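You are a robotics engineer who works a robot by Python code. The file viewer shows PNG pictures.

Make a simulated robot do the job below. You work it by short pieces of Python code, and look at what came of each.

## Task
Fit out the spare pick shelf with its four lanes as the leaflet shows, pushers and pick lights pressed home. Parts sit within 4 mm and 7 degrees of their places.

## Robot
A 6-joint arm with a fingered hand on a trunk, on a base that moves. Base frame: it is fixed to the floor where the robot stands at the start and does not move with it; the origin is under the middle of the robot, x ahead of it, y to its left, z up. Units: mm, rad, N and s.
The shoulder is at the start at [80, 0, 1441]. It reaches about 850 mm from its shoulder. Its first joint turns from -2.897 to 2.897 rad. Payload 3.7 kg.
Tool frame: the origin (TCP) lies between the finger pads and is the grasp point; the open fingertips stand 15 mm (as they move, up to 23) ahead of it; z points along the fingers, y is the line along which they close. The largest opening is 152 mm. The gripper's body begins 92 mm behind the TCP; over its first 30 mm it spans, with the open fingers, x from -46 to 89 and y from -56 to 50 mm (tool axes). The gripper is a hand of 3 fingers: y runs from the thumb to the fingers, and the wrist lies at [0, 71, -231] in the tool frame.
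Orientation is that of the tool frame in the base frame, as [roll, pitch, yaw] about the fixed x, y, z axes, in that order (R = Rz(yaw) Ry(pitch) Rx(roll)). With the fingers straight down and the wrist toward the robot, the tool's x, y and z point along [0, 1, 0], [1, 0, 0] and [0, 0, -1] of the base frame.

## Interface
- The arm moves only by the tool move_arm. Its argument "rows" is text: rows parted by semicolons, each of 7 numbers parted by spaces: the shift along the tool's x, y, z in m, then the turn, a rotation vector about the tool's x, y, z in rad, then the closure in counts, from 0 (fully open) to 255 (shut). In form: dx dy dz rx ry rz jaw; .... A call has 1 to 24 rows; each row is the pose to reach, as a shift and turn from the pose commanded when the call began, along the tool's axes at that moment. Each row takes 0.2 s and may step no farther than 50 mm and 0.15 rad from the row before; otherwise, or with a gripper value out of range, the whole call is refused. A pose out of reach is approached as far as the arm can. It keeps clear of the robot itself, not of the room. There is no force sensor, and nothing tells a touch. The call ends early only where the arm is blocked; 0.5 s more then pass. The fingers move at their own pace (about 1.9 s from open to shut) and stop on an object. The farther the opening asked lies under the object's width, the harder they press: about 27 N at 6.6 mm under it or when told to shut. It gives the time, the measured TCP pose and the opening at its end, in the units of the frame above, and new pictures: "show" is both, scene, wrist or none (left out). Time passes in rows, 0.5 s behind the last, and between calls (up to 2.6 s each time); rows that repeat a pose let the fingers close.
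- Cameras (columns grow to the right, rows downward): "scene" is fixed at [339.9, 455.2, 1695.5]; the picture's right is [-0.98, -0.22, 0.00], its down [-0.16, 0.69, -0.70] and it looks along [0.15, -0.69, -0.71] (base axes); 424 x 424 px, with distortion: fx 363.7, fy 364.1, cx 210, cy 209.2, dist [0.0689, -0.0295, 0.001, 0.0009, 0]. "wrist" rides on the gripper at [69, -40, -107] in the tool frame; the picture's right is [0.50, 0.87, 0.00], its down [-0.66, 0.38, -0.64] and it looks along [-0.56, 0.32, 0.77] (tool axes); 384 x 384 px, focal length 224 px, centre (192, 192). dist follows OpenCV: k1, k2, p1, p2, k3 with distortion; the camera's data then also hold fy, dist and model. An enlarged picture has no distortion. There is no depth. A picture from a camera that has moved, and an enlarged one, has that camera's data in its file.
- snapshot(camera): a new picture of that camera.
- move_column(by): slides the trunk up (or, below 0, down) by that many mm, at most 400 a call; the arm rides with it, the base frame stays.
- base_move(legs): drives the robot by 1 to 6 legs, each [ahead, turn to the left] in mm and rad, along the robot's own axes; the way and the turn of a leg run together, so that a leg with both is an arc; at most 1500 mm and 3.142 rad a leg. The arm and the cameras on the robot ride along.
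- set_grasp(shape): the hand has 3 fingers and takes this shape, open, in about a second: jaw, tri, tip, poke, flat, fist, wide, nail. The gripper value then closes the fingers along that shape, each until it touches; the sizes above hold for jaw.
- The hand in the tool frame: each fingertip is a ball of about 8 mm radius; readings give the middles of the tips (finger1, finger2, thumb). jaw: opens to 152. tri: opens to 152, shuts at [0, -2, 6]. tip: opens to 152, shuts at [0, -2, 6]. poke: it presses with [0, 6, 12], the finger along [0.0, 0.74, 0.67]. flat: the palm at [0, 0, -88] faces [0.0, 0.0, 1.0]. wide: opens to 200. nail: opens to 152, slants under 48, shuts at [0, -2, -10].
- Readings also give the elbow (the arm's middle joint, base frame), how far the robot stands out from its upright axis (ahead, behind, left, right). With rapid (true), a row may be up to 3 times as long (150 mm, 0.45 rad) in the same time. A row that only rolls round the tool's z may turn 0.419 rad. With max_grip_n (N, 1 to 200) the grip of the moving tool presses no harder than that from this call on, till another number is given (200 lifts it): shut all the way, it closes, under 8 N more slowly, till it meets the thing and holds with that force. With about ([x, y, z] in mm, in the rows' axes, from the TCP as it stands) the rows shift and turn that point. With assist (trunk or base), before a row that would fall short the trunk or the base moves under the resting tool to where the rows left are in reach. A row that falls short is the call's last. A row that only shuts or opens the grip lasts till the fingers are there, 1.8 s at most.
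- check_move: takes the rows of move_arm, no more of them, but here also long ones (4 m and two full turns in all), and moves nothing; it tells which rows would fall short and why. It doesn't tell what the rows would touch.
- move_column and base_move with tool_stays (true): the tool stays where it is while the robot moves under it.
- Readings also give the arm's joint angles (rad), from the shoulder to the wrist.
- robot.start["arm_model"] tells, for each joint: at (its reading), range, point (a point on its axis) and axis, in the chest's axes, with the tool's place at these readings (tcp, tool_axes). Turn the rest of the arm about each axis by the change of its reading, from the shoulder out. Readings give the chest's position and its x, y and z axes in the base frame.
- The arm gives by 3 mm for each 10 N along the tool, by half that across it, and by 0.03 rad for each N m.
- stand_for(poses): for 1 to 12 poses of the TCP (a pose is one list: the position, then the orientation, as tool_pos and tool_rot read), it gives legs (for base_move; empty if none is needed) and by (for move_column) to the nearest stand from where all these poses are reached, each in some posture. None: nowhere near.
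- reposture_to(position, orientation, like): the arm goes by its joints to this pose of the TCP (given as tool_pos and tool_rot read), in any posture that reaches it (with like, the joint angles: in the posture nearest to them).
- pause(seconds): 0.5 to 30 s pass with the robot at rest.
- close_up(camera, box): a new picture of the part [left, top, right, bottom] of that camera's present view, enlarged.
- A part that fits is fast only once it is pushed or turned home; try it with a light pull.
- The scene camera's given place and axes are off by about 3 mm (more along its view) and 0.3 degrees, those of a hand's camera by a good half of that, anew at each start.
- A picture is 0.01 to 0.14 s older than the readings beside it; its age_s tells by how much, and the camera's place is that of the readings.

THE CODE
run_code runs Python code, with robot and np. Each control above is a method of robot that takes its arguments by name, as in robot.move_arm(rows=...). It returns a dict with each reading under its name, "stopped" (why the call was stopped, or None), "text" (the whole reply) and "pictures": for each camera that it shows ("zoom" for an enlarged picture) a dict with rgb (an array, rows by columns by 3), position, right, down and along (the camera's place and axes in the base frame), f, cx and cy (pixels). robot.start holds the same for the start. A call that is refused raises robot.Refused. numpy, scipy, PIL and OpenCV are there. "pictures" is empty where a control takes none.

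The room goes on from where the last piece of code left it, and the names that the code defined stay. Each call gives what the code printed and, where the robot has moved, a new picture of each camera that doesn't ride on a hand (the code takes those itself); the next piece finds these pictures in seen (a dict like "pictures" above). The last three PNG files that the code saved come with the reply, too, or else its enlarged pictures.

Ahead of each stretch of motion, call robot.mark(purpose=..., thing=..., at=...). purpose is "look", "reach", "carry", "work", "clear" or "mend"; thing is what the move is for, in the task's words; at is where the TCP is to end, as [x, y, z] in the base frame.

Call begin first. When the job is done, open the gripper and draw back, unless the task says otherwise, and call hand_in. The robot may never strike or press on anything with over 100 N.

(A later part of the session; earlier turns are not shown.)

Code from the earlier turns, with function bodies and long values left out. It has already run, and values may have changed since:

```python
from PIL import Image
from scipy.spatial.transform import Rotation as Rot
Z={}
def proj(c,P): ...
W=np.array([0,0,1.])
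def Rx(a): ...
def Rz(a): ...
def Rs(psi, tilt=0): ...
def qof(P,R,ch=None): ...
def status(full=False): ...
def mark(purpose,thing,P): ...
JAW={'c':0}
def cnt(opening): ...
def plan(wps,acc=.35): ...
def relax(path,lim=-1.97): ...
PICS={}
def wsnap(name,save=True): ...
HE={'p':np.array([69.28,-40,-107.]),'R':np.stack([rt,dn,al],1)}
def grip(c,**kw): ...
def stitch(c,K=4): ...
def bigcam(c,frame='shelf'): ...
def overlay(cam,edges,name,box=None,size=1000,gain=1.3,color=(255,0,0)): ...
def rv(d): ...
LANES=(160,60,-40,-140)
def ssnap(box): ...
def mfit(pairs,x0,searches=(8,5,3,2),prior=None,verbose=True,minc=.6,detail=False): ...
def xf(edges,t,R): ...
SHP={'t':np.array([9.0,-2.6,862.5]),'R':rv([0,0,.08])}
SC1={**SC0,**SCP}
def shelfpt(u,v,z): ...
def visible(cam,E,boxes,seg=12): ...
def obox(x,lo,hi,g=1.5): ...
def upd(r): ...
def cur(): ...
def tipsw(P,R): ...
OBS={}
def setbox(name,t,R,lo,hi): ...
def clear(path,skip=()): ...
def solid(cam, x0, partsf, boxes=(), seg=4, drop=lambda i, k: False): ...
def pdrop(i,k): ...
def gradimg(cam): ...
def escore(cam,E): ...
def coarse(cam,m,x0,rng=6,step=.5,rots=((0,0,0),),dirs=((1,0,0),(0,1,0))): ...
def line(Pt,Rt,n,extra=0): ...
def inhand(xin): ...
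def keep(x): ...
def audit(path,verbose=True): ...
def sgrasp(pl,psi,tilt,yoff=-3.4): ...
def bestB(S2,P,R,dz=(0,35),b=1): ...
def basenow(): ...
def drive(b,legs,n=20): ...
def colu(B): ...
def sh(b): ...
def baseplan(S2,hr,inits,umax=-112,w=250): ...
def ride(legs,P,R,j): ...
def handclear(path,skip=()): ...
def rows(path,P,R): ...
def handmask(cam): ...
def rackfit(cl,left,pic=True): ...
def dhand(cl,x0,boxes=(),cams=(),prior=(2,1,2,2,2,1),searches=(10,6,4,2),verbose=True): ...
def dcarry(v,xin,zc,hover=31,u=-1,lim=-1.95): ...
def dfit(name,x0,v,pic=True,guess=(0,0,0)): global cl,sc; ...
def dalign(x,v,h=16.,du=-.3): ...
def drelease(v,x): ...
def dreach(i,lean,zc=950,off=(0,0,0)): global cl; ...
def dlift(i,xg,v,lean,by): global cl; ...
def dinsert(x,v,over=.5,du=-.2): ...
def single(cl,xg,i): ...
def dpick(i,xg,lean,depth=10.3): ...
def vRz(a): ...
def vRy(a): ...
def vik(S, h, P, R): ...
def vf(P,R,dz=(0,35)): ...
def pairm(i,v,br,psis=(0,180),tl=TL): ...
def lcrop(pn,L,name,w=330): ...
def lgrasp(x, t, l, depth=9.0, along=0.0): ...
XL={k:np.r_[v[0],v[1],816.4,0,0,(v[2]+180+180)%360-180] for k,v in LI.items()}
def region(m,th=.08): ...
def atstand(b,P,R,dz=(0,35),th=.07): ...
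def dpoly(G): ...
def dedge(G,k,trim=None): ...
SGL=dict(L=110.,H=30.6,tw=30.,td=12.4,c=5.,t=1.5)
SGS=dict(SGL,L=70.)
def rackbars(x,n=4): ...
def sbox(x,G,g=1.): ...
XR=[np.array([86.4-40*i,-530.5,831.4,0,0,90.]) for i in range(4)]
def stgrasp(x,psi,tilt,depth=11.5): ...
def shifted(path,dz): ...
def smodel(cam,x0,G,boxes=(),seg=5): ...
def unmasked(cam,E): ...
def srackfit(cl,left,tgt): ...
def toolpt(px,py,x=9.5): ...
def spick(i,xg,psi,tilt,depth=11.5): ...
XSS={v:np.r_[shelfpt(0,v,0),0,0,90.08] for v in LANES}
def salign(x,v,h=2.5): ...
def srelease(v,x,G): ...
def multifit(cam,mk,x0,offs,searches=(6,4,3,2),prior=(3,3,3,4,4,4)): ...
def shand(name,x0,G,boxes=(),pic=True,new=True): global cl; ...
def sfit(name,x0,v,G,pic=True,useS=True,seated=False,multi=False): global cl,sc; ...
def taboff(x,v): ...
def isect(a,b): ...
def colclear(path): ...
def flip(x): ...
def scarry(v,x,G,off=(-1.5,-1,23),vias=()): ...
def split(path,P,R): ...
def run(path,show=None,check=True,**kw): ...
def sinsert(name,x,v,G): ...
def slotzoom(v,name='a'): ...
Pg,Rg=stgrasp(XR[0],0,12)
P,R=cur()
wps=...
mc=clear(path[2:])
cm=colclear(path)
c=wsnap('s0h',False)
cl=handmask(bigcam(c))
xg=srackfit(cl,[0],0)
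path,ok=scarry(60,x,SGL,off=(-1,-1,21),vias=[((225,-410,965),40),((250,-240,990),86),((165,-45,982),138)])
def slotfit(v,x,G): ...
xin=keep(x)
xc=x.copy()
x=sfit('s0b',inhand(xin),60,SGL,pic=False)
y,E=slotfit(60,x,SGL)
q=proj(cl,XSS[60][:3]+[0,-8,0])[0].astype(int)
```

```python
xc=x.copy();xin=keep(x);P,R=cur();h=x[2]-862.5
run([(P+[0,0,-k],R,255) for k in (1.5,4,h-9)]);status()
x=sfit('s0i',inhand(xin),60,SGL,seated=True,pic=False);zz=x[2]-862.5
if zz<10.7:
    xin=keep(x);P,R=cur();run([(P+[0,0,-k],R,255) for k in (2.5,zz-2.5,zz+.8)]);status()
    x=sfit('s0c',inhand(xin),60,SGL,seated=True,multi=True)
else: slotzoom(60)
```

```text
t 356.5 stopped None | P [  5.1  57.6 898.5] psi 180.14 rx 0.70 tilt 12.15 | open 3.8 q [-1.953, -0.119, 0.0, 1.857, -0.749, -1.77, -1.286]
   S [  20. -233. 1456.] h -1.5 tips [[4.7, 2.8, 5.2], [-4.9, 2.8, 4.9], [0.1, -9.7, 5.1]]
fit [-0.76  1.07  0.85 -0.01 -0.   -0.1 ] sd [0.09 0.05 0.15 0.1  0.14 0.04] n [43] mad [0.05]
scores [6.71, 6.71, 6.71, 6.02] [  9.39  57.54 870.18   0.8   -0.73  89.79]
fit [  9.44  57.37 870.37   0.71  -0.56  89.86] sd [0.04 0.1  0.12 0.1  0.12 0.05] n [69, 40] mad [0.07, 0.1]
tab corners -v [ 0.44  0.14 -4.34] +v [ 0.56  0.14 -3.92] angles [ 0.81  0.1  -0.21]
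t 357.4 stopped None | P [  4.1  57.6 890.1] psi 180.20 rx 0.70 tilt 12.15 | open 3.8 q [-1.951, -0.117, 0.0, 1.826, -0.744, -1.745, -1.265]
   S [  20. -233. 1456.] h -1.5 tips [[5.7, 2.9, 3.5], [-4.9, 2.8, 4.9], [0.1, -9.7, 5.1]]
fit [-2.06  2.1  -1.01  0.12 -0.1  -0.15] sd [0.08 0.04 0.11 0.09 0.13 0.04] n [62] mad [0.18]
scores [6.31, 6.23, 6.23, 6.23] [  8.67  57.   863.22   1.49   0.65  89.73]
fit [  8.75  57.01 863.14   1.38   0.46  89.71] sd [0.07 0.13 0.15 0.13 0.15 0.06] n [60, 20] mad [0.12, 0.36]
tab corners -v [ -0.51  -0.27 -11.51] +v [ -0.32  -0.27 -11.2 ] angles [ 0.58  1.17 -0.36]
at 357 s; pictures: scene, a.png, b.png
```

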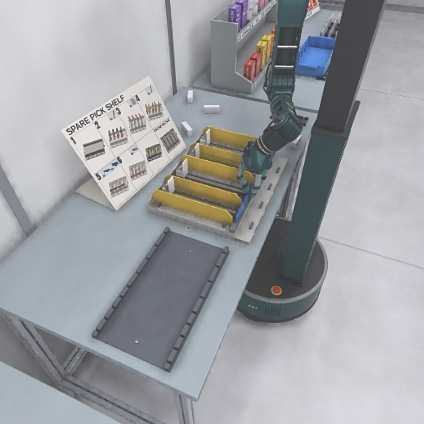

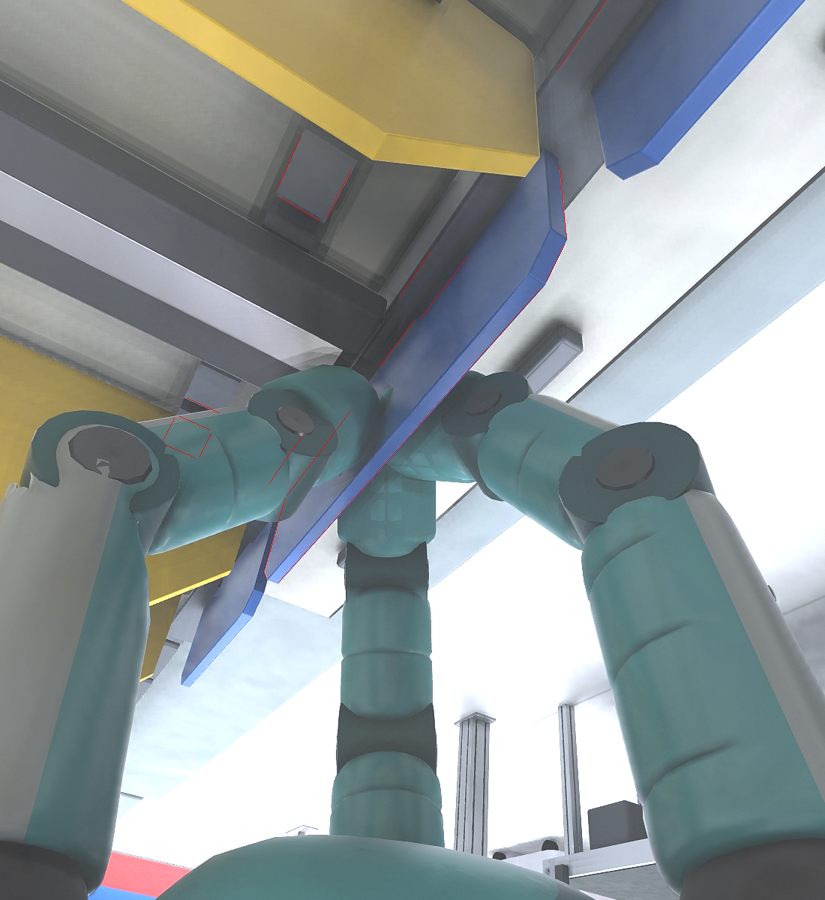

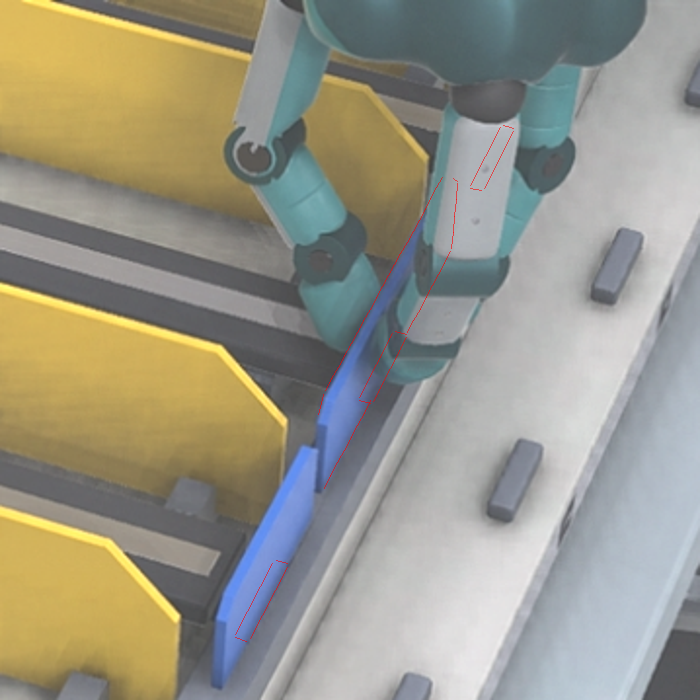

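```python
srelease(60,x,SGL)
cams={n:handmask(bigcam(PICS[n])) for n in ('s3a','s3b','s3c','s2a','s1a','s1b','s0b')}
def stparts(G): return lambda x:[((-G[0],-G[1],-6),(G[0],G[1],G[2]),G[3])]
def stmodel(cam,v,y0,boxes=()):
    x0=np.r_[shelfpt(y0[0],v+y0[1],-32.5),0,0,.08];G=list(y0[2:]);H={'G':G}
    m=solid(cam,x0,lambda x:stparts(H['G'])(x),[obox(np.r_[x0[:3],0,0,0],(-50,-50,-20),(50,50,.8),0)]+list(boxes),seg=3,drop=lambda i,k:k[0]!=2 and k[2]<0)
    def f(y): H['G']=list(y[2:]);return m(np.r_[shelfpt(y[0],v+y[1],-32.5),0,0,.08])
    return f
y0=np.array([-41.6,0,4,14,8,1.2]);pairs=[]
for n,vs in (('s3a',(-140,60)),('s3b',(-140,60)),('s3c',(-140,60)),('s1a',(160,)),('s2a',(60,160))):
    for v in vs:pairs.append((cams[n],stmodel(cams[n],v,y0)))
for v in LANES: pairs.append((SC1,stmodel(SC1,v,y0)))
y=mfit(pairs,y0,searches=(6,4,3,2),prior=[5,5,2,2,2,.3],minc=1.)
overlay(pairs[0][0],pairs[0][1](y),'a',size=600,gain=1.2);overlay(pairs[6][0],pairs[6][1](y),'b',size=600,gain=1.2);STUD=y
```

```text
t 358.7 stopped None | P [  4.   57.5 890. ] psi 180.20 rx 0.70 tilt 12.15 | open 21.2 q [-1.953, -0.117, 0.0, 1.826, -0.745, -1.745, -1.265]
   S [  20. -233. 1456.] h -1.5 tips [[16.4, 9.4, 6.4], [-15.7, 8.7, 6.0], [-0.2, -19.2, 5.7]]
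fit [-41.47  -0.07   3.95  14.82   7.41   1.42] sd [0.03 0.04 0.05 0.08 0.09 0.19] n [21, 18, 22, 15, 22, 11, 21, 22, 5, 23, 23, 24, 24] mad [0.17, 0.08, 0.06, 0.25, 0.05, 0.08, 0.39, 0.09, 0.06, 0.23, 0.22, 0.16, 0.17]
at 359 s; pictures: scene, a.png, b.png
```

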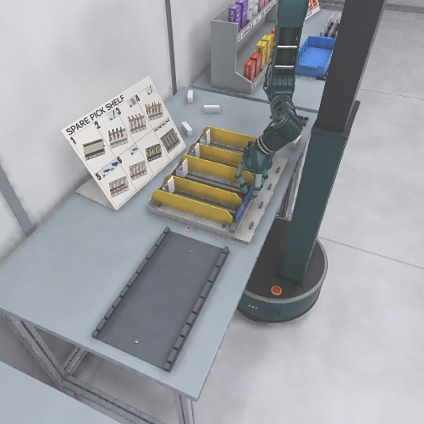

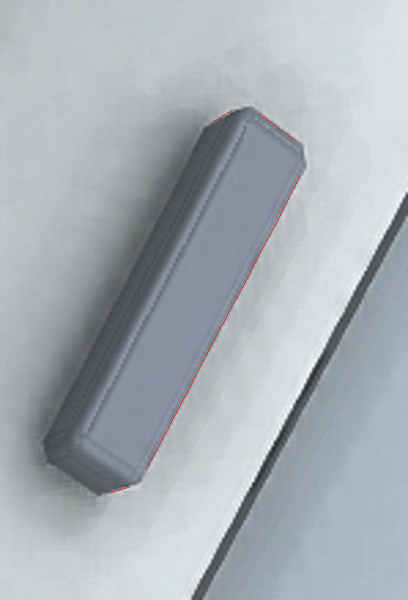

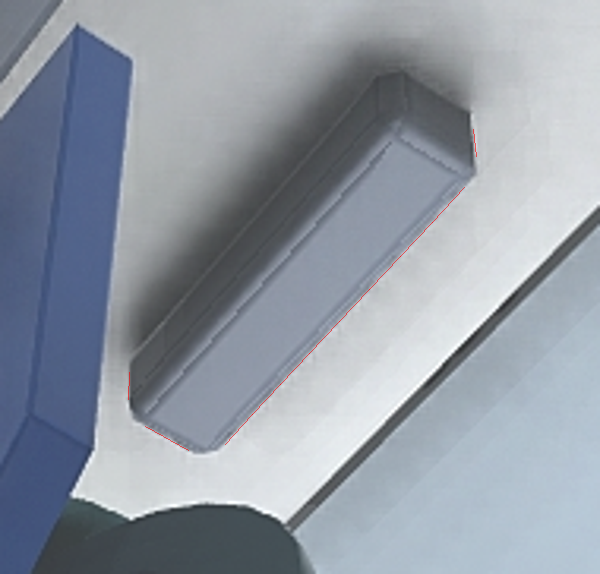

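```python
LG=dict(bx=10.5,by=35.,H=31.,h1=9.,rho=1.3)
def lparts(x,G=None):
    G=G or LG;return [((-G['bx'],-G['by'],0),(G['bx'],G['by'],G['h1']),.001),((-G['bx'],-G['by'],G['h1']),(G['bx'],G['by'],G['H']),G['rho'])]
def lbtn(x): return [obox(x,(-LG['bx']-1.5,-30,10),(-LG['bx'],30,28),0)]
scL=ssnap([175,82,235,142])
cs={n:handmask(bigcam(PICS[n])) for n in ('p3h','p4_pre','p1_pre','p1_grip','s2a')}
Hh={'G':dict(LG)}
def lm(cam,x0,bt=True): return solid(cam,x0,lambda x:lparts(x,Hh['G']),lbtn(x0) if bt else [],drop=pdrop)
items=[(scL,'L2'),(scL,'L3'),(scL,'L4'),(cs['p3h'],'L3'),(cs['p3h'],'L2'),(cs['p4_pre'],'L4'),(cs['p4_pre'],'L2'),(cs['p4_pre'],'L3')]
X0=[]
for cam,k in items:
    x0=coarse(cam,lm(cam,XL[k]),XL[k],6,.5,[(0,0,a) for a in (-3,-1.5,0,1.5,3)]);X0.append(x0);print(k,(x0-XL[k]).round(1))
Ms=[lm(cam,x0) for (cam,k),x0 in zip(items,X0)]
def mk(i):
    def f(y):
        Hh['G']=dict(LG,bx=y[0],by=y[1],H=y[2]);return Ms[i](np.r_[y[3+4*i:6+4*i],0,0,y[6+4*i]])
    return f
y0=np.r_[10.5,35,31,np.array([x_[[0,1,2,5]] for x_ in X0]).ravel()]
y=mfit([(cam,mk(i)) for i,(cam,k) in enumerate(items)],y0,searches=(6,4,3,2),prior=[5,5,5]+[9,9,.1,5]*3+[9,9,1.5,5]*5,minc=1.)
overlay(scL,mk(0)(y)+mk(1)(y)+mk(2)(y),'a',size=800,gain=1.2);overlay(cs['p3h'],mk(3)(y)+mk(4)(y),'b',size=1100,gain=1.1);overlay(cs['p4_pre'],mk(5)(y)+mk(6)(y)+mk(7)(y),'c',size=900,gain=1.1)
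```

```text
L2 [-0.5 -3.   0.   0.   0.  -1.5]
L3 [ 0.5 -2.5  0.   0.   0.   0. ]
L4 [ 2.5 -3.5  0.  -0.  -0.   1.5]
L3 [ 1. -3.  0.  0.  0.  0.]
L2 [ 1.  -0.5  0.   0.   0.  -1.5]
L4 [-2.5  1.5  0.  -0.  -0.  -1.5]
L2 [-1.  -0.5  0.   0.   0.  -0. ]
L3 [-6.   0.   0.   0.   0.  -1.5]
fit [  10.69   34.79   31.17  397.65 -259.28  816.4    49.95  365.35 -449.38  816.4   114.07  503.8  -512.16  816.4  -157.75  366.38 -451.67  815.17  114.18  395.87 -259.53  820.98   49.95  498.49
 -508.71  812.6  -157.82  396.74 -259.91  817.58   50.09  360.5  -449.32  818.43  113.91] sd [0.03 0.08 0.1  0.17 0.21 0.07 0.26 0.12 0.2  0.07 0.38 0.15 0.3  0.07 0.16 0.13 0.31 0.4  0.11 0.19 0.09 0.38 0.13 0.19 0.09 0.46 0.1  0.31 0.45 0.36 0.1  0.38 0.14 0.41 0.11] n [64, 92, 101, 49, 52, 53, 88, 49] mad [0.09, 0.07, 0.06, 0.1, 0.04, 0.09, 0.11, 0.05]
at 359 s; pictures: a.png, b.png, c.png
```

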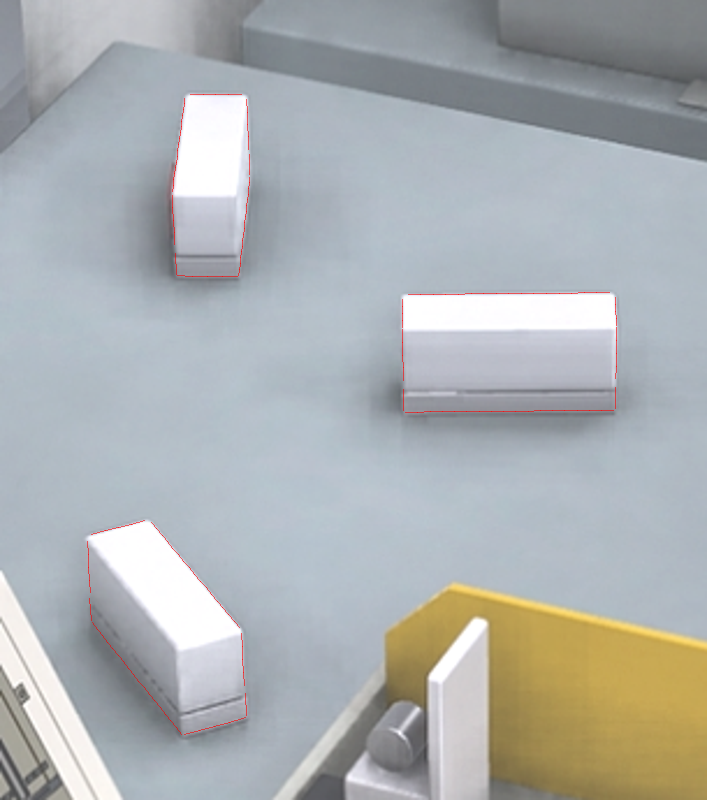

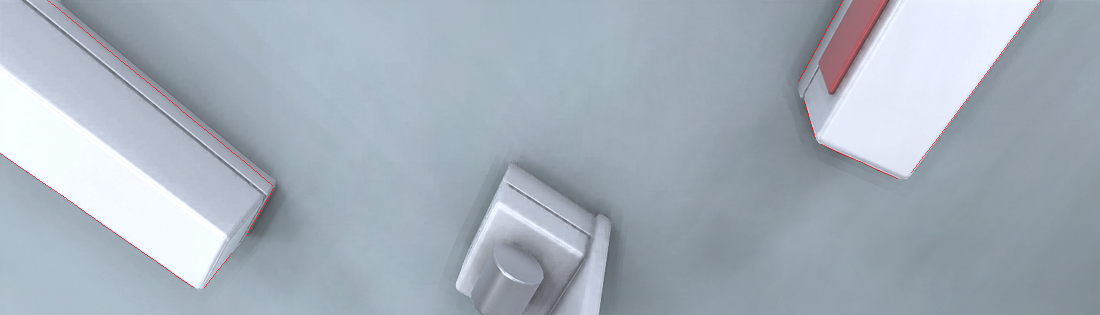

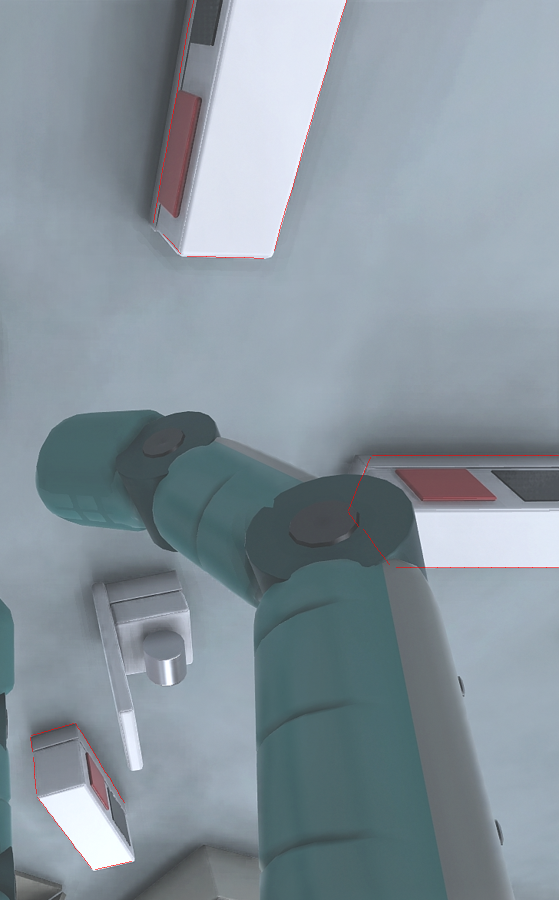

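```python
LG.update(bx=11.,by=35.,H=32.);Hh['G']=LG
for k,i in (('L2',0),('L3',1),('L4',2)): XL[k]=np.r_[y[3+4*i:6+4*i],0,0,y[6+4*i]]
XLS={v:np.r_[shelfpt(-41.5,v,-32.5),0,0,.08] for v in LANES}
def fingerpts(rs):
    out=[]
    for r,a in zip(rs,(30,150,270)):
        e=np.array([np.cos(np.radians(a)),np.sin(np.radians(a)),0]);tg=np.array([-e[1],e[0],0])
        J=[e*r+[0,0,6],e*(r+13.5-max(r-20,0)*.35)+[0,0,-14.8],e*(45.2+(r-10)*.73)+[0,0,-40.5],e*42+[0,0,-92]]
        for (p,q),rad in zip(zip(J,J[1:]),(8.7,9,10.5)): out+=[(*(p+(q-p)*s),rad) for s in np.linspace(0,1,7)]
        for p,rad,hl in ((J[1],8.5,9.5),(J[2],10.5,10.5)):
            out+=[(*(p+tg*hl*s+(e*np.cos(b_)+W*np.sin(b_))*rad),0) for s in (-1,0,1) for b_ in np.arange(0,6.28,.5)]
    return np.array(out)
def fclear(P,R,rs,keys):
    F=fingerpts(rs);S_=P+F[:,:3]@R.T;o={}
    for k in keys:
        t,Rb,lo,hi=OBS[k];l=(S_-t)@Rb;d=np.maximum(lo-l,l-hi);dd=np.linalg.norm(np.maximum(d,0),axis=1)+np.minimum(d.max(1),0)
        if k.startswith('dv'): dd=np.maximum(dd,((l[:,2]-40)-(l[:,0]+139))/np.sqrt(2))
        o[k]=round(float((dd-F[:,3]).min()),1)
    return o
def lgrasp(x,t,l,depth=10.,along=4.,yoff=-6.2):
    R=Rs(x[5],t)@Rx(-np.radians(l));pl=x[:3]+rv(x[3:6])@[0,along,LG['H']-depth];return pl-R@[0,yoff,6],R
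for v,ks,ts in ((160,['sp160','sp60','dv200','dv120','rail'],(-12,0)),(60,['sp60','dv0','dv120','rail'],(-10,)),(-40,['sp-40','sp60','dv0','dv-80'],(10,)),(-140,['sp-140','rail'],(10,))):
  for t in ts:
    for l in (0,5,10,15,20):
        a=fclear(*lgrasp(XLS[v],t,l,yoff=-8.5),(13,13,23.5),ks);b_=fclear(*lgrasp(XLS[v],t,l,yoff=-8.5),(30,30,30),ks)
        print(v,t,l,'held',min(a.values()),'open',min(b_.values()),min(b_,key=b_.get))
```

```text
160 -12 0 held -2.7 open -8.9 sp60
160 -12 5 held -0.9 open -4.7 sp60
160 -12 10 held 2.0 open -0.9 sp60
160 -12 15 held 6.4 open 0.4 sp60
160 -12 20 held 11.2 open 3.2 rail
160 0 0 held -1.3 open -5.7 sp60
160 0 5 held 1.6 open -1.0 sp60
160 0 10 held 4.8 open 1.7 rail
160 0 15 held 9.7 open 2.6 rail
160 0 20 held 11.2 open 3.2 rail
60 -10 0 held -2.7 open -8.9 sp60
60 -10 5 held -0.9 open -4.7 sp60
60 -10 10 held 2.0 open -0.9 sp60
60 -10 15 held 6.7 open 1.2 sp60
60 -10 20 held 11.2 open 3.2 rail
-40 10 0 held -2.7 open -8.9 sp60
-40 10 5 held -0.9 open -4.7 sp60
-40 10 10 held 2.0 open -0.9 sp60
-40 10 15 held 6.7 open 1.1 sp60
-40 10 20 held 11.5 open 5.8 sp60
-140 10 0 held -2.7 open -4.0 sp-140
-140 10 5 held -0.7 open -1.1 sp-140
-140 10 10 held 2.1 open 1.5 rail
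-140 10 15 held 6.8 open 2.6 rail
-140 10 20 held 11.2 open 3.2 rail
at 359 s; pictures: none, as the robot has not moved
```

```python
for k in ('L2','L3','L4'): setbox(k,XL[k][:3],rv(XL[k][3:]),(-12,-35,0),(11,35,32))
b=basenow()
for t in (-15,-12):
    Pg,Rg=lgrasp(XL['L4'],t,15,14);print(t,Pg,atstand(b,Pg,Rg),atstand(b,*lgrasp(XLS[160],t,15,14)));handclear([(Pg,Rg,cnt(48)),(Pg+[0,0,40],Rg,cnt(48))],skip=('L4','table'))
    print(fclear(*lgrasp(XLS[160],t,15,14,yoff=-6.5),(21,21,22),['sp160','sp60','dv200','rail','ledge']),fclear(*lgrasp(XLS[160],t,15,14,yoff=-6.5),(28,28,28),['sp160','sp60','dv200','rail','ledge']))
    print(((Pg+np.array([[22,12.7,6],[-22,12.7,6],[0,-25.3,6]])@Rg.T-XL['L4'][:3])@rv(XL['L4'][3:])).round(1))
```

```text
-15 [ 500.48204224 -515.77360406  841.54686418] B0.44[1105-1395] B0.35[1305-1475]
hand clearance [('post', (6, 1, 18)), ('roomwall', (8, 0, 18)), ('L3', (55, 0, 7)), ('nextshelf', (111, 0, 2))]
{'sp160': 10.0, 'sp60': 5.5, 'dv200': 23.3, 'rail': 4.4, 'ledge': 5.4} {'sp160': 7.8, 'sp60': 3.0, 'dv200': 20.4, 'rail': 2.3, 'ledge': 4.6}
[[ 18.3  24.   28.4]
 [ 18.3 -18.5  17. ]
 [-18.4   5.3  13.2]]
-12 [ 500.62469352 -516.1222777   841.63730816] B0.41[1105-1375] B0.36[1325-1475]
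hand clearance [('post', (2, 0, 18)), ('roomwall', (6, 1, 18)), ('L3', (58, 0, 7)), ('nextshelf', (108, 0, 2))]
{'sp160': 10.0, 'sp60': 5.5, 'dv200': 22.2, 'rail': 4.7, 'ledge': 5.4} {'sp160': 7.8, 'sp60': 3.0, 'dv200': 19.8, 'rail': 2.5, 'ledge': 4.6}
[[ 18.3  24.5  27.4]
 [ 18.3 -18.5  18.2]
 [-18.4   5.   13.2]]
at 359 s; pictures: none, as the robot has not moved
```

```python
Pg,Rg=lgrasp(XL['L4'],-14,14,14.5);P,R=cur()
Ph=Pg+[-16,3,46]
for kw in (dict(ss=(0,.42,.58,1),wr=(.25,.97)),):
    wps=[dict(P=P+[0,0,66],b=28),dict(P=Ph+[0,0,75],R=Rg,mode='spin',via=((265,-330,990),Rs(200)),kw=kw,arc=8,jaw=cnt(50))]
    path=relax(plan(wps),-1.96);ok=audit(path);mc=clear(path[2:]);cm=colclear(path)
    for p,r,j in path[::4]:print(p.round(0),'lean %.0f'%np.degrees(np.arccos(-r[2,2])))
assert ok and mc>12 and cm>20
mark('reach','pick light',Pg)
run(path);status()
upd(robot.move_column(by=float(Ph[2]-cur()[0][2])));status()
c=wsnap('l4h');stitch(c);cl=handmask(bigcam(c))
sc=ssnap([160,50,220,110]);P,R=cur();pc=P+R@HE['p']
E=[(pc+26*(np.cos(a)*np.array(sc['right'])+np.sin(a)*np.array(sc['down'])),pc+26*(np.cos(a+.3)*np.array(sc['right'])+np.sin(a+.3)*np.array(sc['down']))) for a in np.arange(0,6.3,.3)]
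overlay(sc,E+[((608,-545,816),(608,-545,1100))],'a',box=[0,0,359,359],size=900)
```

```text
rows 49 min margin 0.06 at 17 elbow min 1.09 body 64 at 19 max dq 0.21 zmin 898 end q [ 0.47  0.61  0.    1.09  0.21 -1.23  2.18]
clearance [('post', (22, 46, 18)), ('roomwall', (25, 46, 18)), ('pu-40', (25, 6, 10)), ('pu-140', (36, 9, 0))]
hand to column 61
[  4.  57. 898.] lean 12
[ 97.  47. 962.] lean 13
[231. -34. 973.] lean 15
[ 302. -173.  985.] lean 17
[ 290. -327.  997.] lean 19
[ 240. -440. 1011.] lean 26
[ 252. -485. 1033.] lean 44
[ 262. -501. 1048.] lean 55
[ 247. -508. 1047.] lean 58
[ 244. -510. 1028.] lean 54
[ 282. -510.  997.] lean 45
[ 377. -509.  967.] lean 30
[ 484. -513.  962.] lean 20
t 369.9 stopped None | P [ 488.2 -508.7  964.7] psi 198.86 rx -13.55 tilt -14.68 | open 47.8 q [0.454, 0.609, 0.0, 1.101, 0.202, -1.237, 2.192]
   S [  20. -233. 1456.] h -1.5 tips [[27.9, 15.8, 5.9], [-28.4, 17.1, 6.4], [0.2, -33.1, 7.1]]
t 371.4 stopped None | P [ 489.  -510.1  888.3] psi 198.86 rx -13.55 tilt -14.68 | open 47.8 q [0.454, 0.607, 0.0, 1.103, 0.204, -1.239, 2.19]
   S [  22. -233. 1380.] h -1.5 tips [[27.9, 15.8, 5.9], [-28.4, 17.1, 6.4], [0.2, -33.1, 7.1]]
at 371 s; pictures: scene, w.png, a.png
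```

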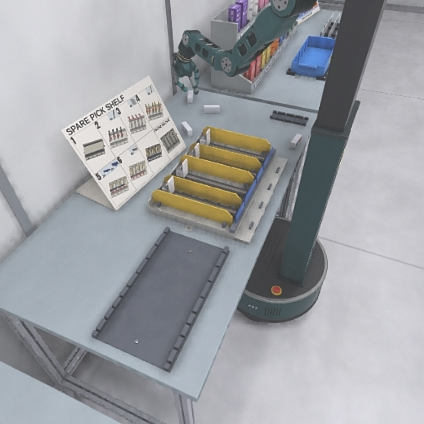

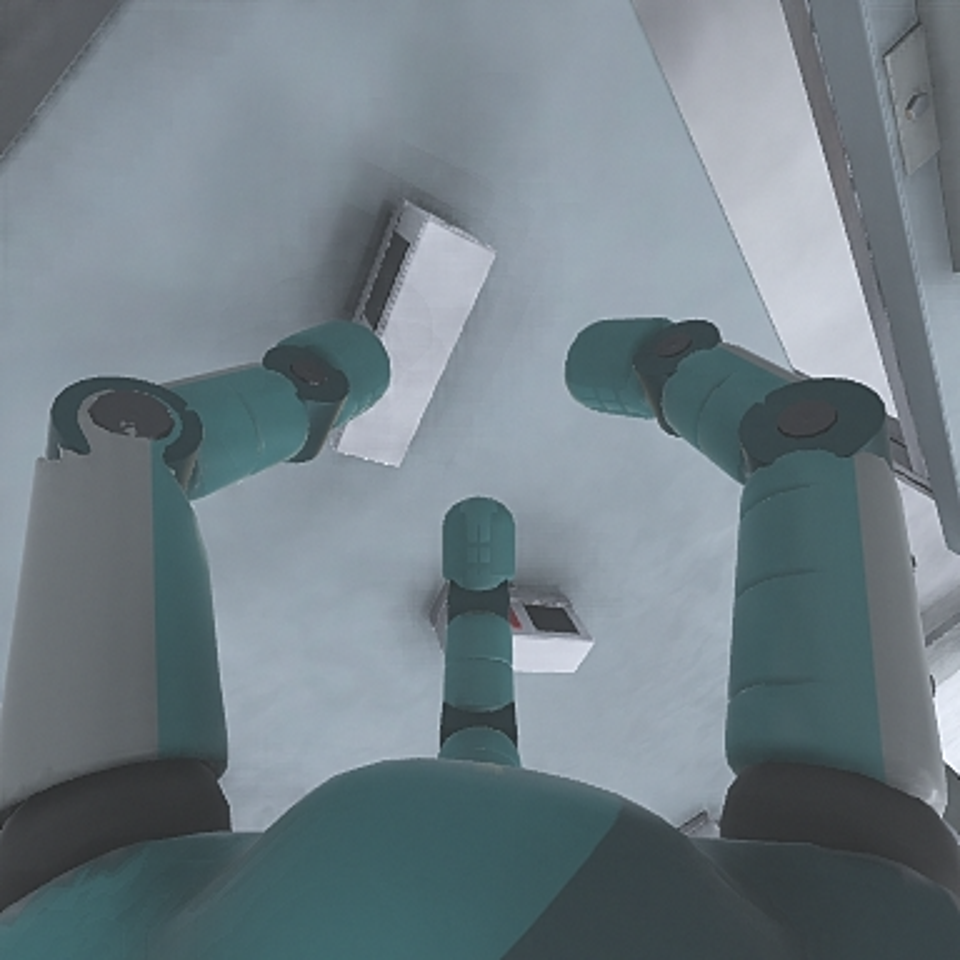

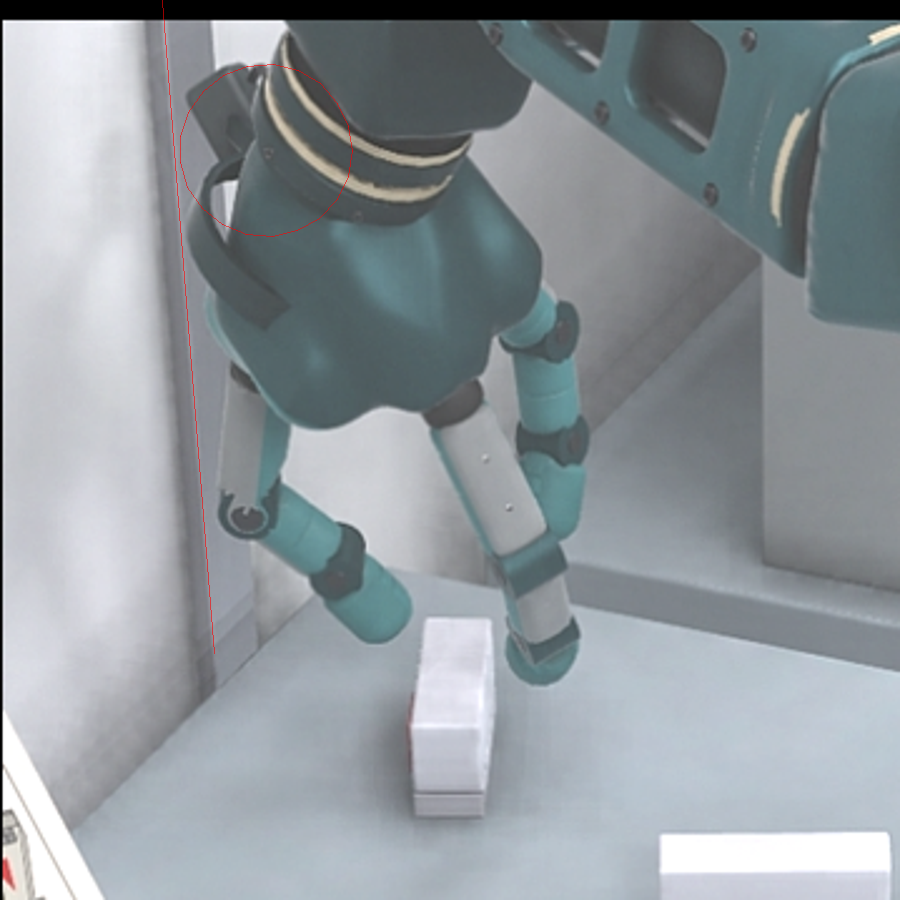

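```python
def lbtn(x): return [obox(x,(-LG['bx']-1.3,-29,10),(-LG['bx'],-5,28),0)]
def lmodel(cam,x0,boxes=()): return solid(cam,x0,lambda x:lparts(x,Hh['G']),lbtn(x0)+list(boxes),drop=pdrop)
def ltable(cl,x0,pic=True):
    gradimg(cl);m=lmodel(cl,x0);A=unmasked(cl,m(x0));c=[]
    for a in (-2,0,2):
        B=(A-x0[:3])@rv([0,0,a]).T+x0[:3]
        c+=[(escore(cl,B+[i,j,d]),i,j,d,a) for i in np.arange(-6,6.1,.6) for j in np.arange(-6,6.1,.6) for d in (-2,0,2)]
    b=max(c);x=x0+[b[1],b[2],b[3],0,0,b[4]];m=lmodel(cl,x)
    y=mfit([(cl,lambda y:m(np.r_[y[:3],0,0,y[3]]))],x[[0,1,2,5]],searches=(6,4,3,2),prior=[9,9,3,9],minc=.8);x=np.r_[y[:3],0,0,y[3]]
    if pic:overlay(cl,m(x),'a',size=800,gain=1.1)
    return x
xg=ltable(cl,XL['L4']);m=lmodel(cl,xg)
def f(y):
    Hh['G']=dict(LG,bx=y[4],H=y[5],rho=y[6]);return m(np.r_[y[:3],0,0,y[3]])
y=mfit([(cl,f)],np.r_[xg[[0,1,2,5]],11,32,1.3],searches=(4,3,2),prior=[9,9,3,9,2,2,.5],minc=.8);overlay(cl,f(y),'b',size=800,gain=1.1);Hh['G']=LG
P,R=cur();print(P+R@HE['p'])
```

```text
fit [ 500.14 -510.81  816.88 -157.78] sd [0.06 0.04 0.13 0.06] n [63] mad [0.22]
fit [ 500.23 -510.81  817.37 -157.72   10.97   31.65    1.25] sd [0.1  0.04 0.7  0.07 0.08 0.49 0.33] n [70] mad [0.05]
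[ 565.61165523 -525.89276661  996.57996754]
at 371 s; pictures: a.png, b.png
```

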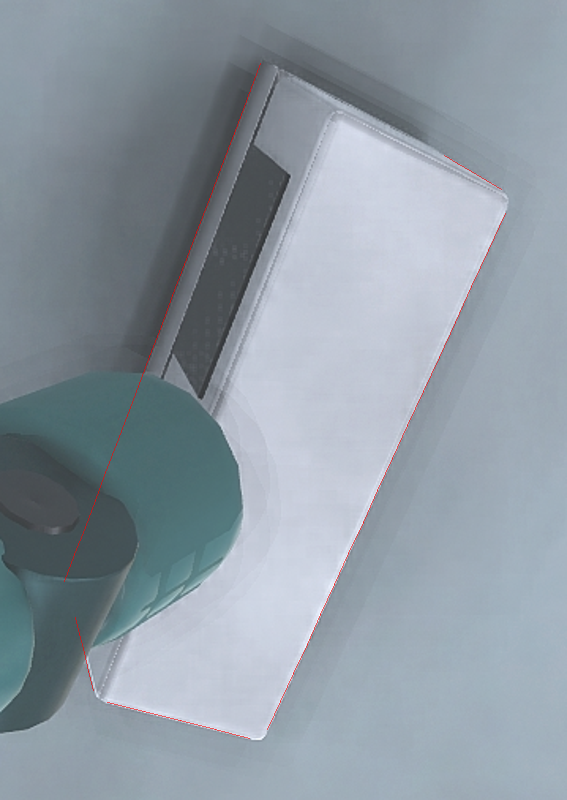

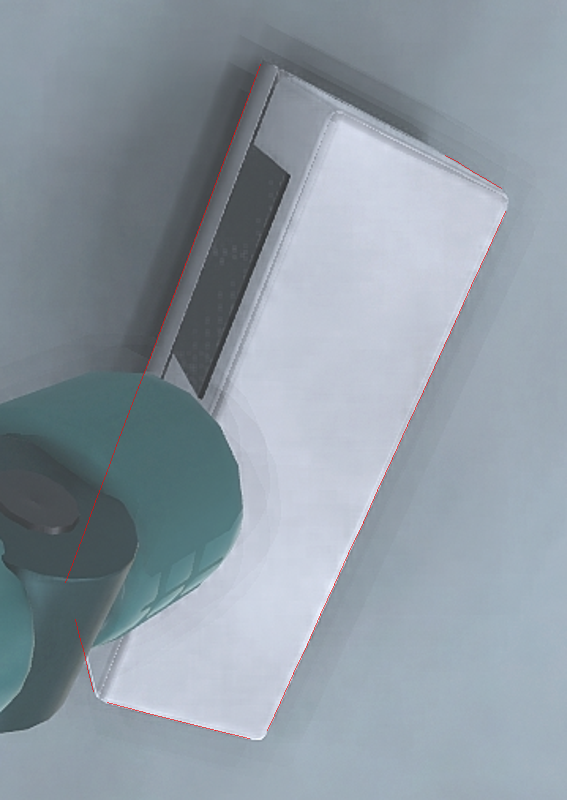

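```python
def lpick(k,xg,t,l,depth=14.5):
    Pg,Rg=lgrasp(xg,t,l,depth);mark('reach','pick light',Pg);P,R=cur();OBS.pop(k)
    wps=[dict(P=Pg+[0,0,29],R=Rg,b=12,v=.5,jaw=cnt(53)),dict(P=Pg,v=.4,jaw=cnt(51))]
    pa=plan(wps);assert audit(pa) and qof(Pg,Rg)[3]>.6 and handclear(pa,skip=('table',))>4;run(pa)
    grip(cnt(22),max_grip_n=25)
lpick('L4',xg,-14,13.5)
def lhand(name,x0,boxes=(),pic=True,new=True,offs=None):
    global cl
    if new: c=wsnap(name,False);stitch(c)
    cl=handmask(bigcam(PICS[name]));R_=rv(x0[3:])
    offs=offs or [np.r_[R_@[a,b_,d],R_@[r,p,w]] for a in (-3,-2,-1,0,1,2,3) for b_ in (-1,0,1) for d in (-2,0,2) for r in (0,) for p in (-12,-9,-6,-3,0,3) for w in (-2,0,2)]
    x,m=multifit(cl,lambda x:lmodel(cl,x,boxes),x0,offs,prior=(3,3,3,6,6,6))
    d=np.degrees(Rot.from_matrix(R_.T@rv(x[3:])).as_rotvec());print('moved in its own frame',(R_.T@(x[:3]-x0[:3])).round(2),d.round(2))
    if pic:overlay(cl,m(x),'a',box=[300,250,1250,1250],size=800,gain=1.1)
    return x
x=lhand('l4g',xg)
```

```text
rows 4 min margin 0.76 at 3 elbow min 0.80 body 288 at 0 max dq 0.12 zmin 841 end q [ 0.46  0.68  0.    0.8   0.24 -1.01  2.13]
hand clearance [('post', (11, 3, 18)), ('roomwall', (14, 3, 18)), ('L3', (51, 3, 7)), ('nextshelf', (110, 1, 2))]
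t 373.8 stopped None | P [ 496.3 -514.7  842.4] psi 198.94 rx -12.97 tilt -14.24 | open 31.7 q [0.463, 0.672, 0.0, 0.808, 0.246, -1.014, 2.126]
   S [  19. -233. 1378.] h -1.5 tips [[12.3, 7.0, 2.2], [-11.9, 7.4, 2.1], [0.2, -26.7, 6.9]]
scores [7.07, 6.38, 6.26, 6.01] [ 499.21 -509.98  819.87  -19.02   -3.9  -159.86]
moved in its own frame [ 0.55 -1.12  2.99] [  0.12 -13.66  -3.1 ]
at 374 s; pictures: scene, a.png
```

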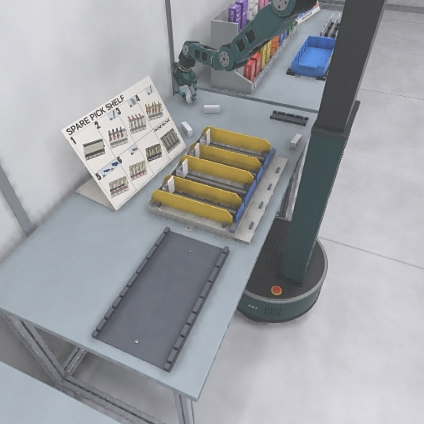

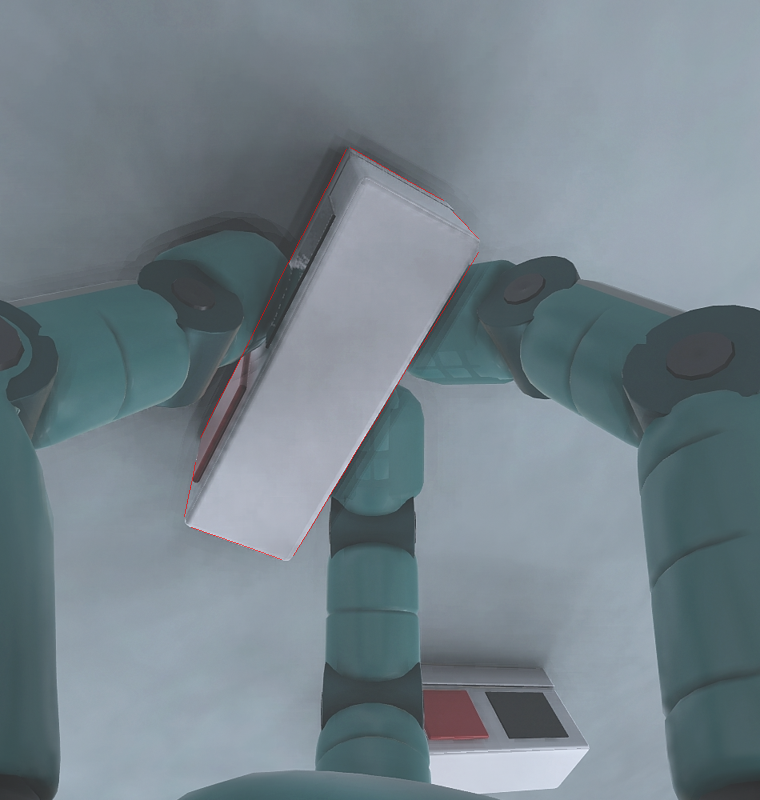

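```python
def jointpt(px,py,a,side):
    e=np.array([np.cos(np.radians(a)),np.sin(np.radians(a)),0]);tg=np.array([-e[1],e[0],0])
    d=HE['R']@np.array([(px/4-192)/224,(py/4-192)/224,1]);o=HE['p'];s=np.sign(o@tg)*side;p=o+d*(s-o@tg)/(d@tg);return round(p@e,1),round(p[2],1)
for nm,(cx,cy),a,sd in (('f1 PIP',(700,355),30,10.8),('f1 DIP',(524,288),30,9.8),('th DIP',(192,291),270,9.8)):
    print(nm,jointpt(300+cx/.8,250+cy/.8,a,sd))
print('open r32.6 f1 PIP',jointpt(807*1.6,417*1.6,30,10.8),'DIP',jointpt(672*1.6,345*1.6,30,9.8))
xin=keep(x);P,R=cur();print(xin[0],np.degrees(Rot.from_matrix(xin[1].T).as_rotvec()));print(((tipsw(P,R)-x[:3])@rv(x[3:])).round(1))
def toolat(xin,xt): Rt=rv(xt[3:])@xin[1].T;return xt[:3]-Rt@xin[0],Rt
for ph in (0,4,8,12):
    print(ph,[min(fclear(*toolat(xin,np.r_[XLS[160][:3]+[0,0,h],0,-ph,0]),(14.2,14.2,26.7),['sp160','sp60']).values()) for h in (20,15,10,7.5,5,0)])
```

```text
f1 PIP (48.3, -41.3)
f1 DIP (32.0, -10.9)
th DIP (36.3, -15.5)
open r32.6 f1 PIP (57.2, -43.7) DIP (47.1, -10.6)
[-8.55675693 -9.28064644 19.46164002] [-119.8823029  -119.52086004  -13.83873201]
[[ 16.5  16.1  21.6]
 [ 16.8  -7.4  15.9]
 [-17.3   5.5  14.5]]
0 [-1.5, -4.1, -4.3, -4.3, -4.3, -4.3]
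4 [1.2, -0.1, -0.7, -0.7, -0.7, -0.7]
8 [3.9, 0.9, -0.8, -0.8, -0.8, -0.8]
12 [7.6, 4.3, 2.8, 2.8, 2.8, 2.8]
at 374 s; pictures: none, as the robot has not moved
```

```python
xs=np.r_[x[0]-.3,x[1],816.9,0,0,xg[5]-3]
Pg,Rg=lgrasp(xs,-14,0,12.,along=2.5);mark('mend','pick light',Pg)
grip(cnt(54))
pa=line(Pg,Rg,4);assert audit(pa) and qof(Pg,Rg)[3]>.6;run(pa);status()
c=wsnap('l4h2',False);stitch(c);cl=handmask(bigcam(c));xg=ltable(cl,xs)
P,R=cur();print(((tipsw(P,R)-xg[:3])@rv(xg[3:])).round(1))
```

```text
t 375.2 stopped None | P [ 495.9 -515.   843. ] psi 198.96 rx -12.64 tilt -14.28 | open 60.9 q [0.464, 0.67, 0.0, 0.815, 0.246, -1.016, 2.124]
   S [  21. -232. 1379.] h -1.5 tips [[30.7, 17.5, 5.6], [-31.1, 17.7, 5.9], [0.1, -38.1, 5.4]]
rows 4 min margin 0.84 at 0 elbow min 0.87 body 253 at 3 max dq 0.09 zmin 843 end q [ 0.55  0.52  0.    1.06  0.49 -1.    2.  ]
t 376.7 stopped None | P [ 493.1 -511.4  839.9] psi 199.31 rx -0.47 tilt -14.27 | open 45.5 q [0.543, 0.515, 0.0, 1.054, 0.475, -0.998, 2.002]
   S [  21. -234. 1380.] h -1.5 tips [[15.8, 8.0, 0.5], [-14.6, 7.6, 0.1], [0.5, -26.3, 2.1]]
fit [ 501.48 -508.98  815.9  -160.91] sd [0.03 0.02 0.07 0.05] n [79] mad [0.22]
[[ 16.6  15.   27.5]
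 [ 16.4 -14.5  20.4]
 [-17.5   0.5  21.9]]
at 377 s; pictures: scene, a.png
```

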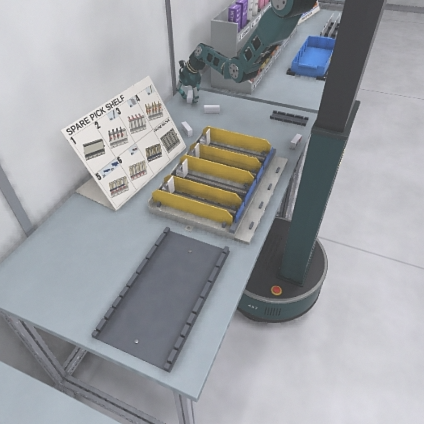

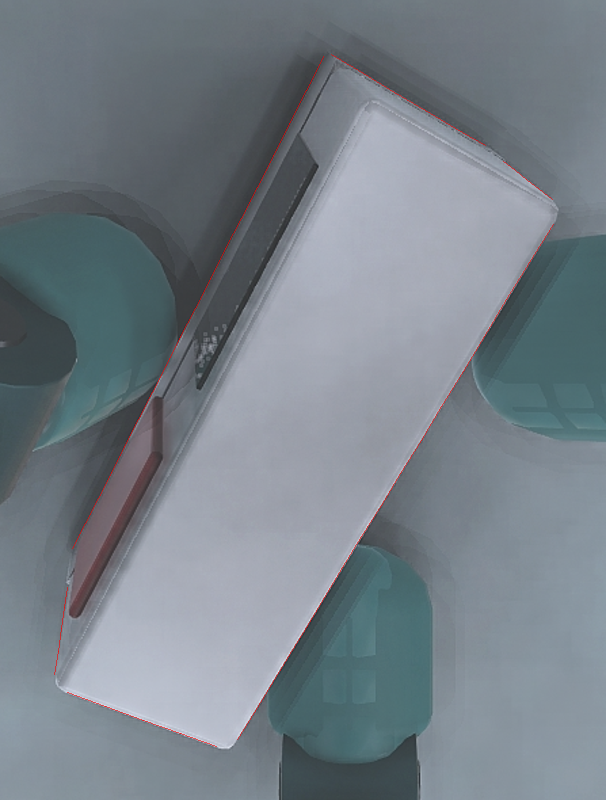

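```python
def presslean(xg,deg=14.,press=7.,n=5):
    P,R=cur();Rl=rv(xg[3:]);tp=(tipsw(P,R)[:2]).mean(0);ax=Rl[:,1];pa=[]
    for s in np.linspace(0,1,n+1)[1:]:
        D=Rot.from_rotvec(-ax*np.radians(deg)*s).as_matrix();pa.append((tp+D@(P-tp)-W*press*min(1,s*2),D@R,JAW['c']))
    assert audit(pa) and qof(*pa[-1][:2])[3]>.6 and handclear(pa,skip=('table',))>4;run(pa);status()
grip(cnt(22))
x=lhand('l4g2',xg,pic=False,offs=[np.r_[a,b_,d,0,0,w] for a in (-2,-1,0,1,2) for b_ in (-2,-1,0,1,2) for d in (-2,0,2) for w in (-2,0,2)]);P,R=cur();print(((tipsw(P,R)-x[:3])@rv(x[3:])).round(1))
presslean(np.r_[x[:3],0,0,x[5]])
x=lhand('l4g3',np.r_[x[:3],0,0,x[5]]);P,R=cur();print(((tipsw(P,R)-x[:3])@rv(x[3:])).round(1))
def leanof(x):
    P,R=cur();z=rv(x[3:]).T@R[:,2];return round(float(np.degrees(np.arctan2(z[0],np.hypot(z[1],z[2])))),1)
print('lean in hand',leanof(x))
```

```text
t 378.1 stopped None | P [ 492.6 -511.7  839.9] psi 199.31 rx -0.47 tilt -14.27 | open 30.3 q [0.543, 0.515, 0.0, 1.054, 0.475, -0.998, 2.0]
   S [  20. -234. 1380.] h -1.5 tips [[12.7, 7.8, 3.2], [-12.5, 8.4, 2.3], [0.3, -24.9, 6.6]]
scores [6.73, 6.72, 5.51, 4.95] [ 500.43 -509.99  817.07   -4.1    -0.97 -161.96]
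moved in its own frame [1.32 0.61 1.17] [ 0.19 -2.94 -1.09]
[[ 16.6  12.5  22.1]
 [ 17.5 -12.   16.8]
 [-16.1   0.6  17.2]]
rows 5 min margin 0.69 at 4 elbow min 0.72 body 263 at 0 max dq 0.08 zmin 831 end q [ 0.45  0.69  0.    0.72  0.23 -0.97  2.12]
hand clearance [('post', (12, 4, 18)), ('roomwall', (14, 4, 18)), ('L3', (45, 0, 7)), ('nextshelf', (116, 0, 2))]
t 379.7 stopped None | P [ 496.4 -512.5  842.7] psi 199.33 rx -13.41 tilt -14.32 | open 30.6 q [0.454, 0.693, 0.0, 0.763, 0.241, -1.0, 2.126]
   S [  17. -232. 1380.] h -1.5 tips [[12.6, 7.4, 2.3], [-11.5, 7.2, 3.2], [0.3, -24.9, 6.6]]
scores [6.92, 6.83, 6.82, 5.58] [ 499.98 -512.01  819.9   -19.87   -3.5  -159.93]
moved in its own frame [1.06 1.79 2.83] [  0.24 -14.19   0.9 ]
[[ 16.4  12.2  22. ]
 [ 16.3 -11.   15.2]
 [-16.    1.1  15.3]]
lean in hand -0.8
at 380 s; pictures: scene, a.png
```

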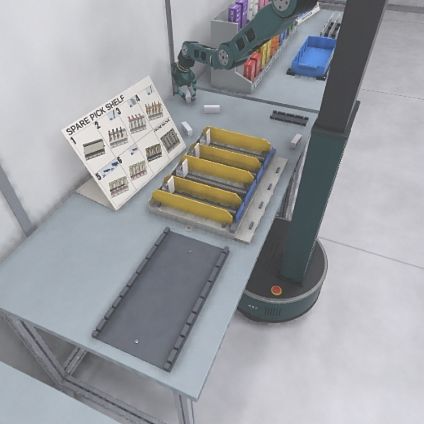

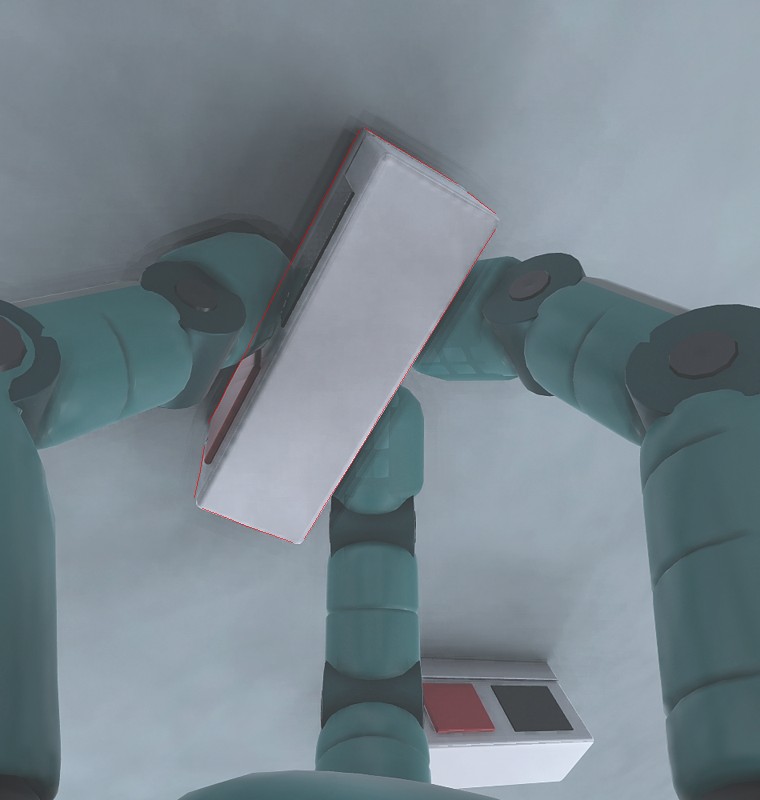

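```python
import inspect
c=wsnap('tmp',True)
r=robot.snapshot(camera='scene');Image.fromarray(r['pictures']['scene']['rgb']).resize((1060,1060),Image.BICUBIC).save('s.png')
print(list(Z.keys()))
import os;print([f for f in os.listdir('.') if f.endswith('.png')])
status();print(robot.start.keys())
```

```text
['w1', 's1', 's2', 'l1', 'b', 'c', 'a', 'p1', 'p2', 's', 'w2', 's3']
['l1.png', 's3.png', 'p1.png', 'w2.png', 'a.png', 'p2.png', 'c.png', 's.png', 'w.png', 's2.png', 's1.png', 'w1.png', 'b.png']
t 379.7 stopped None | P [ 496.4 -512.5  842.7] psi 199.33 rx -13.41 tilt -14.32 | open 30.6 q [0.454, 0.693, 0.0, 0.763, 0.241, -1.0, 2.126]
   S [  17. -232. 1380.] h -1.5 tips [[12.6, 7.4, 2.3], [-11.5, 7.2, 3.2], [0.3, -24.9, 6.6]]
dict_keys(['stopped', 'text', 't', 'tool_pos', 'tool_rot', 'opening', 'shape', 'fingertips', 'joint angles', 'elbow', 'trunk travel left (down, up)', 'robot x, y, heading', 'stands out', 'chest position', 'chest axes', 'pictures', 'arm_model'])
at 380 s; pictures: w.png, s.png
```

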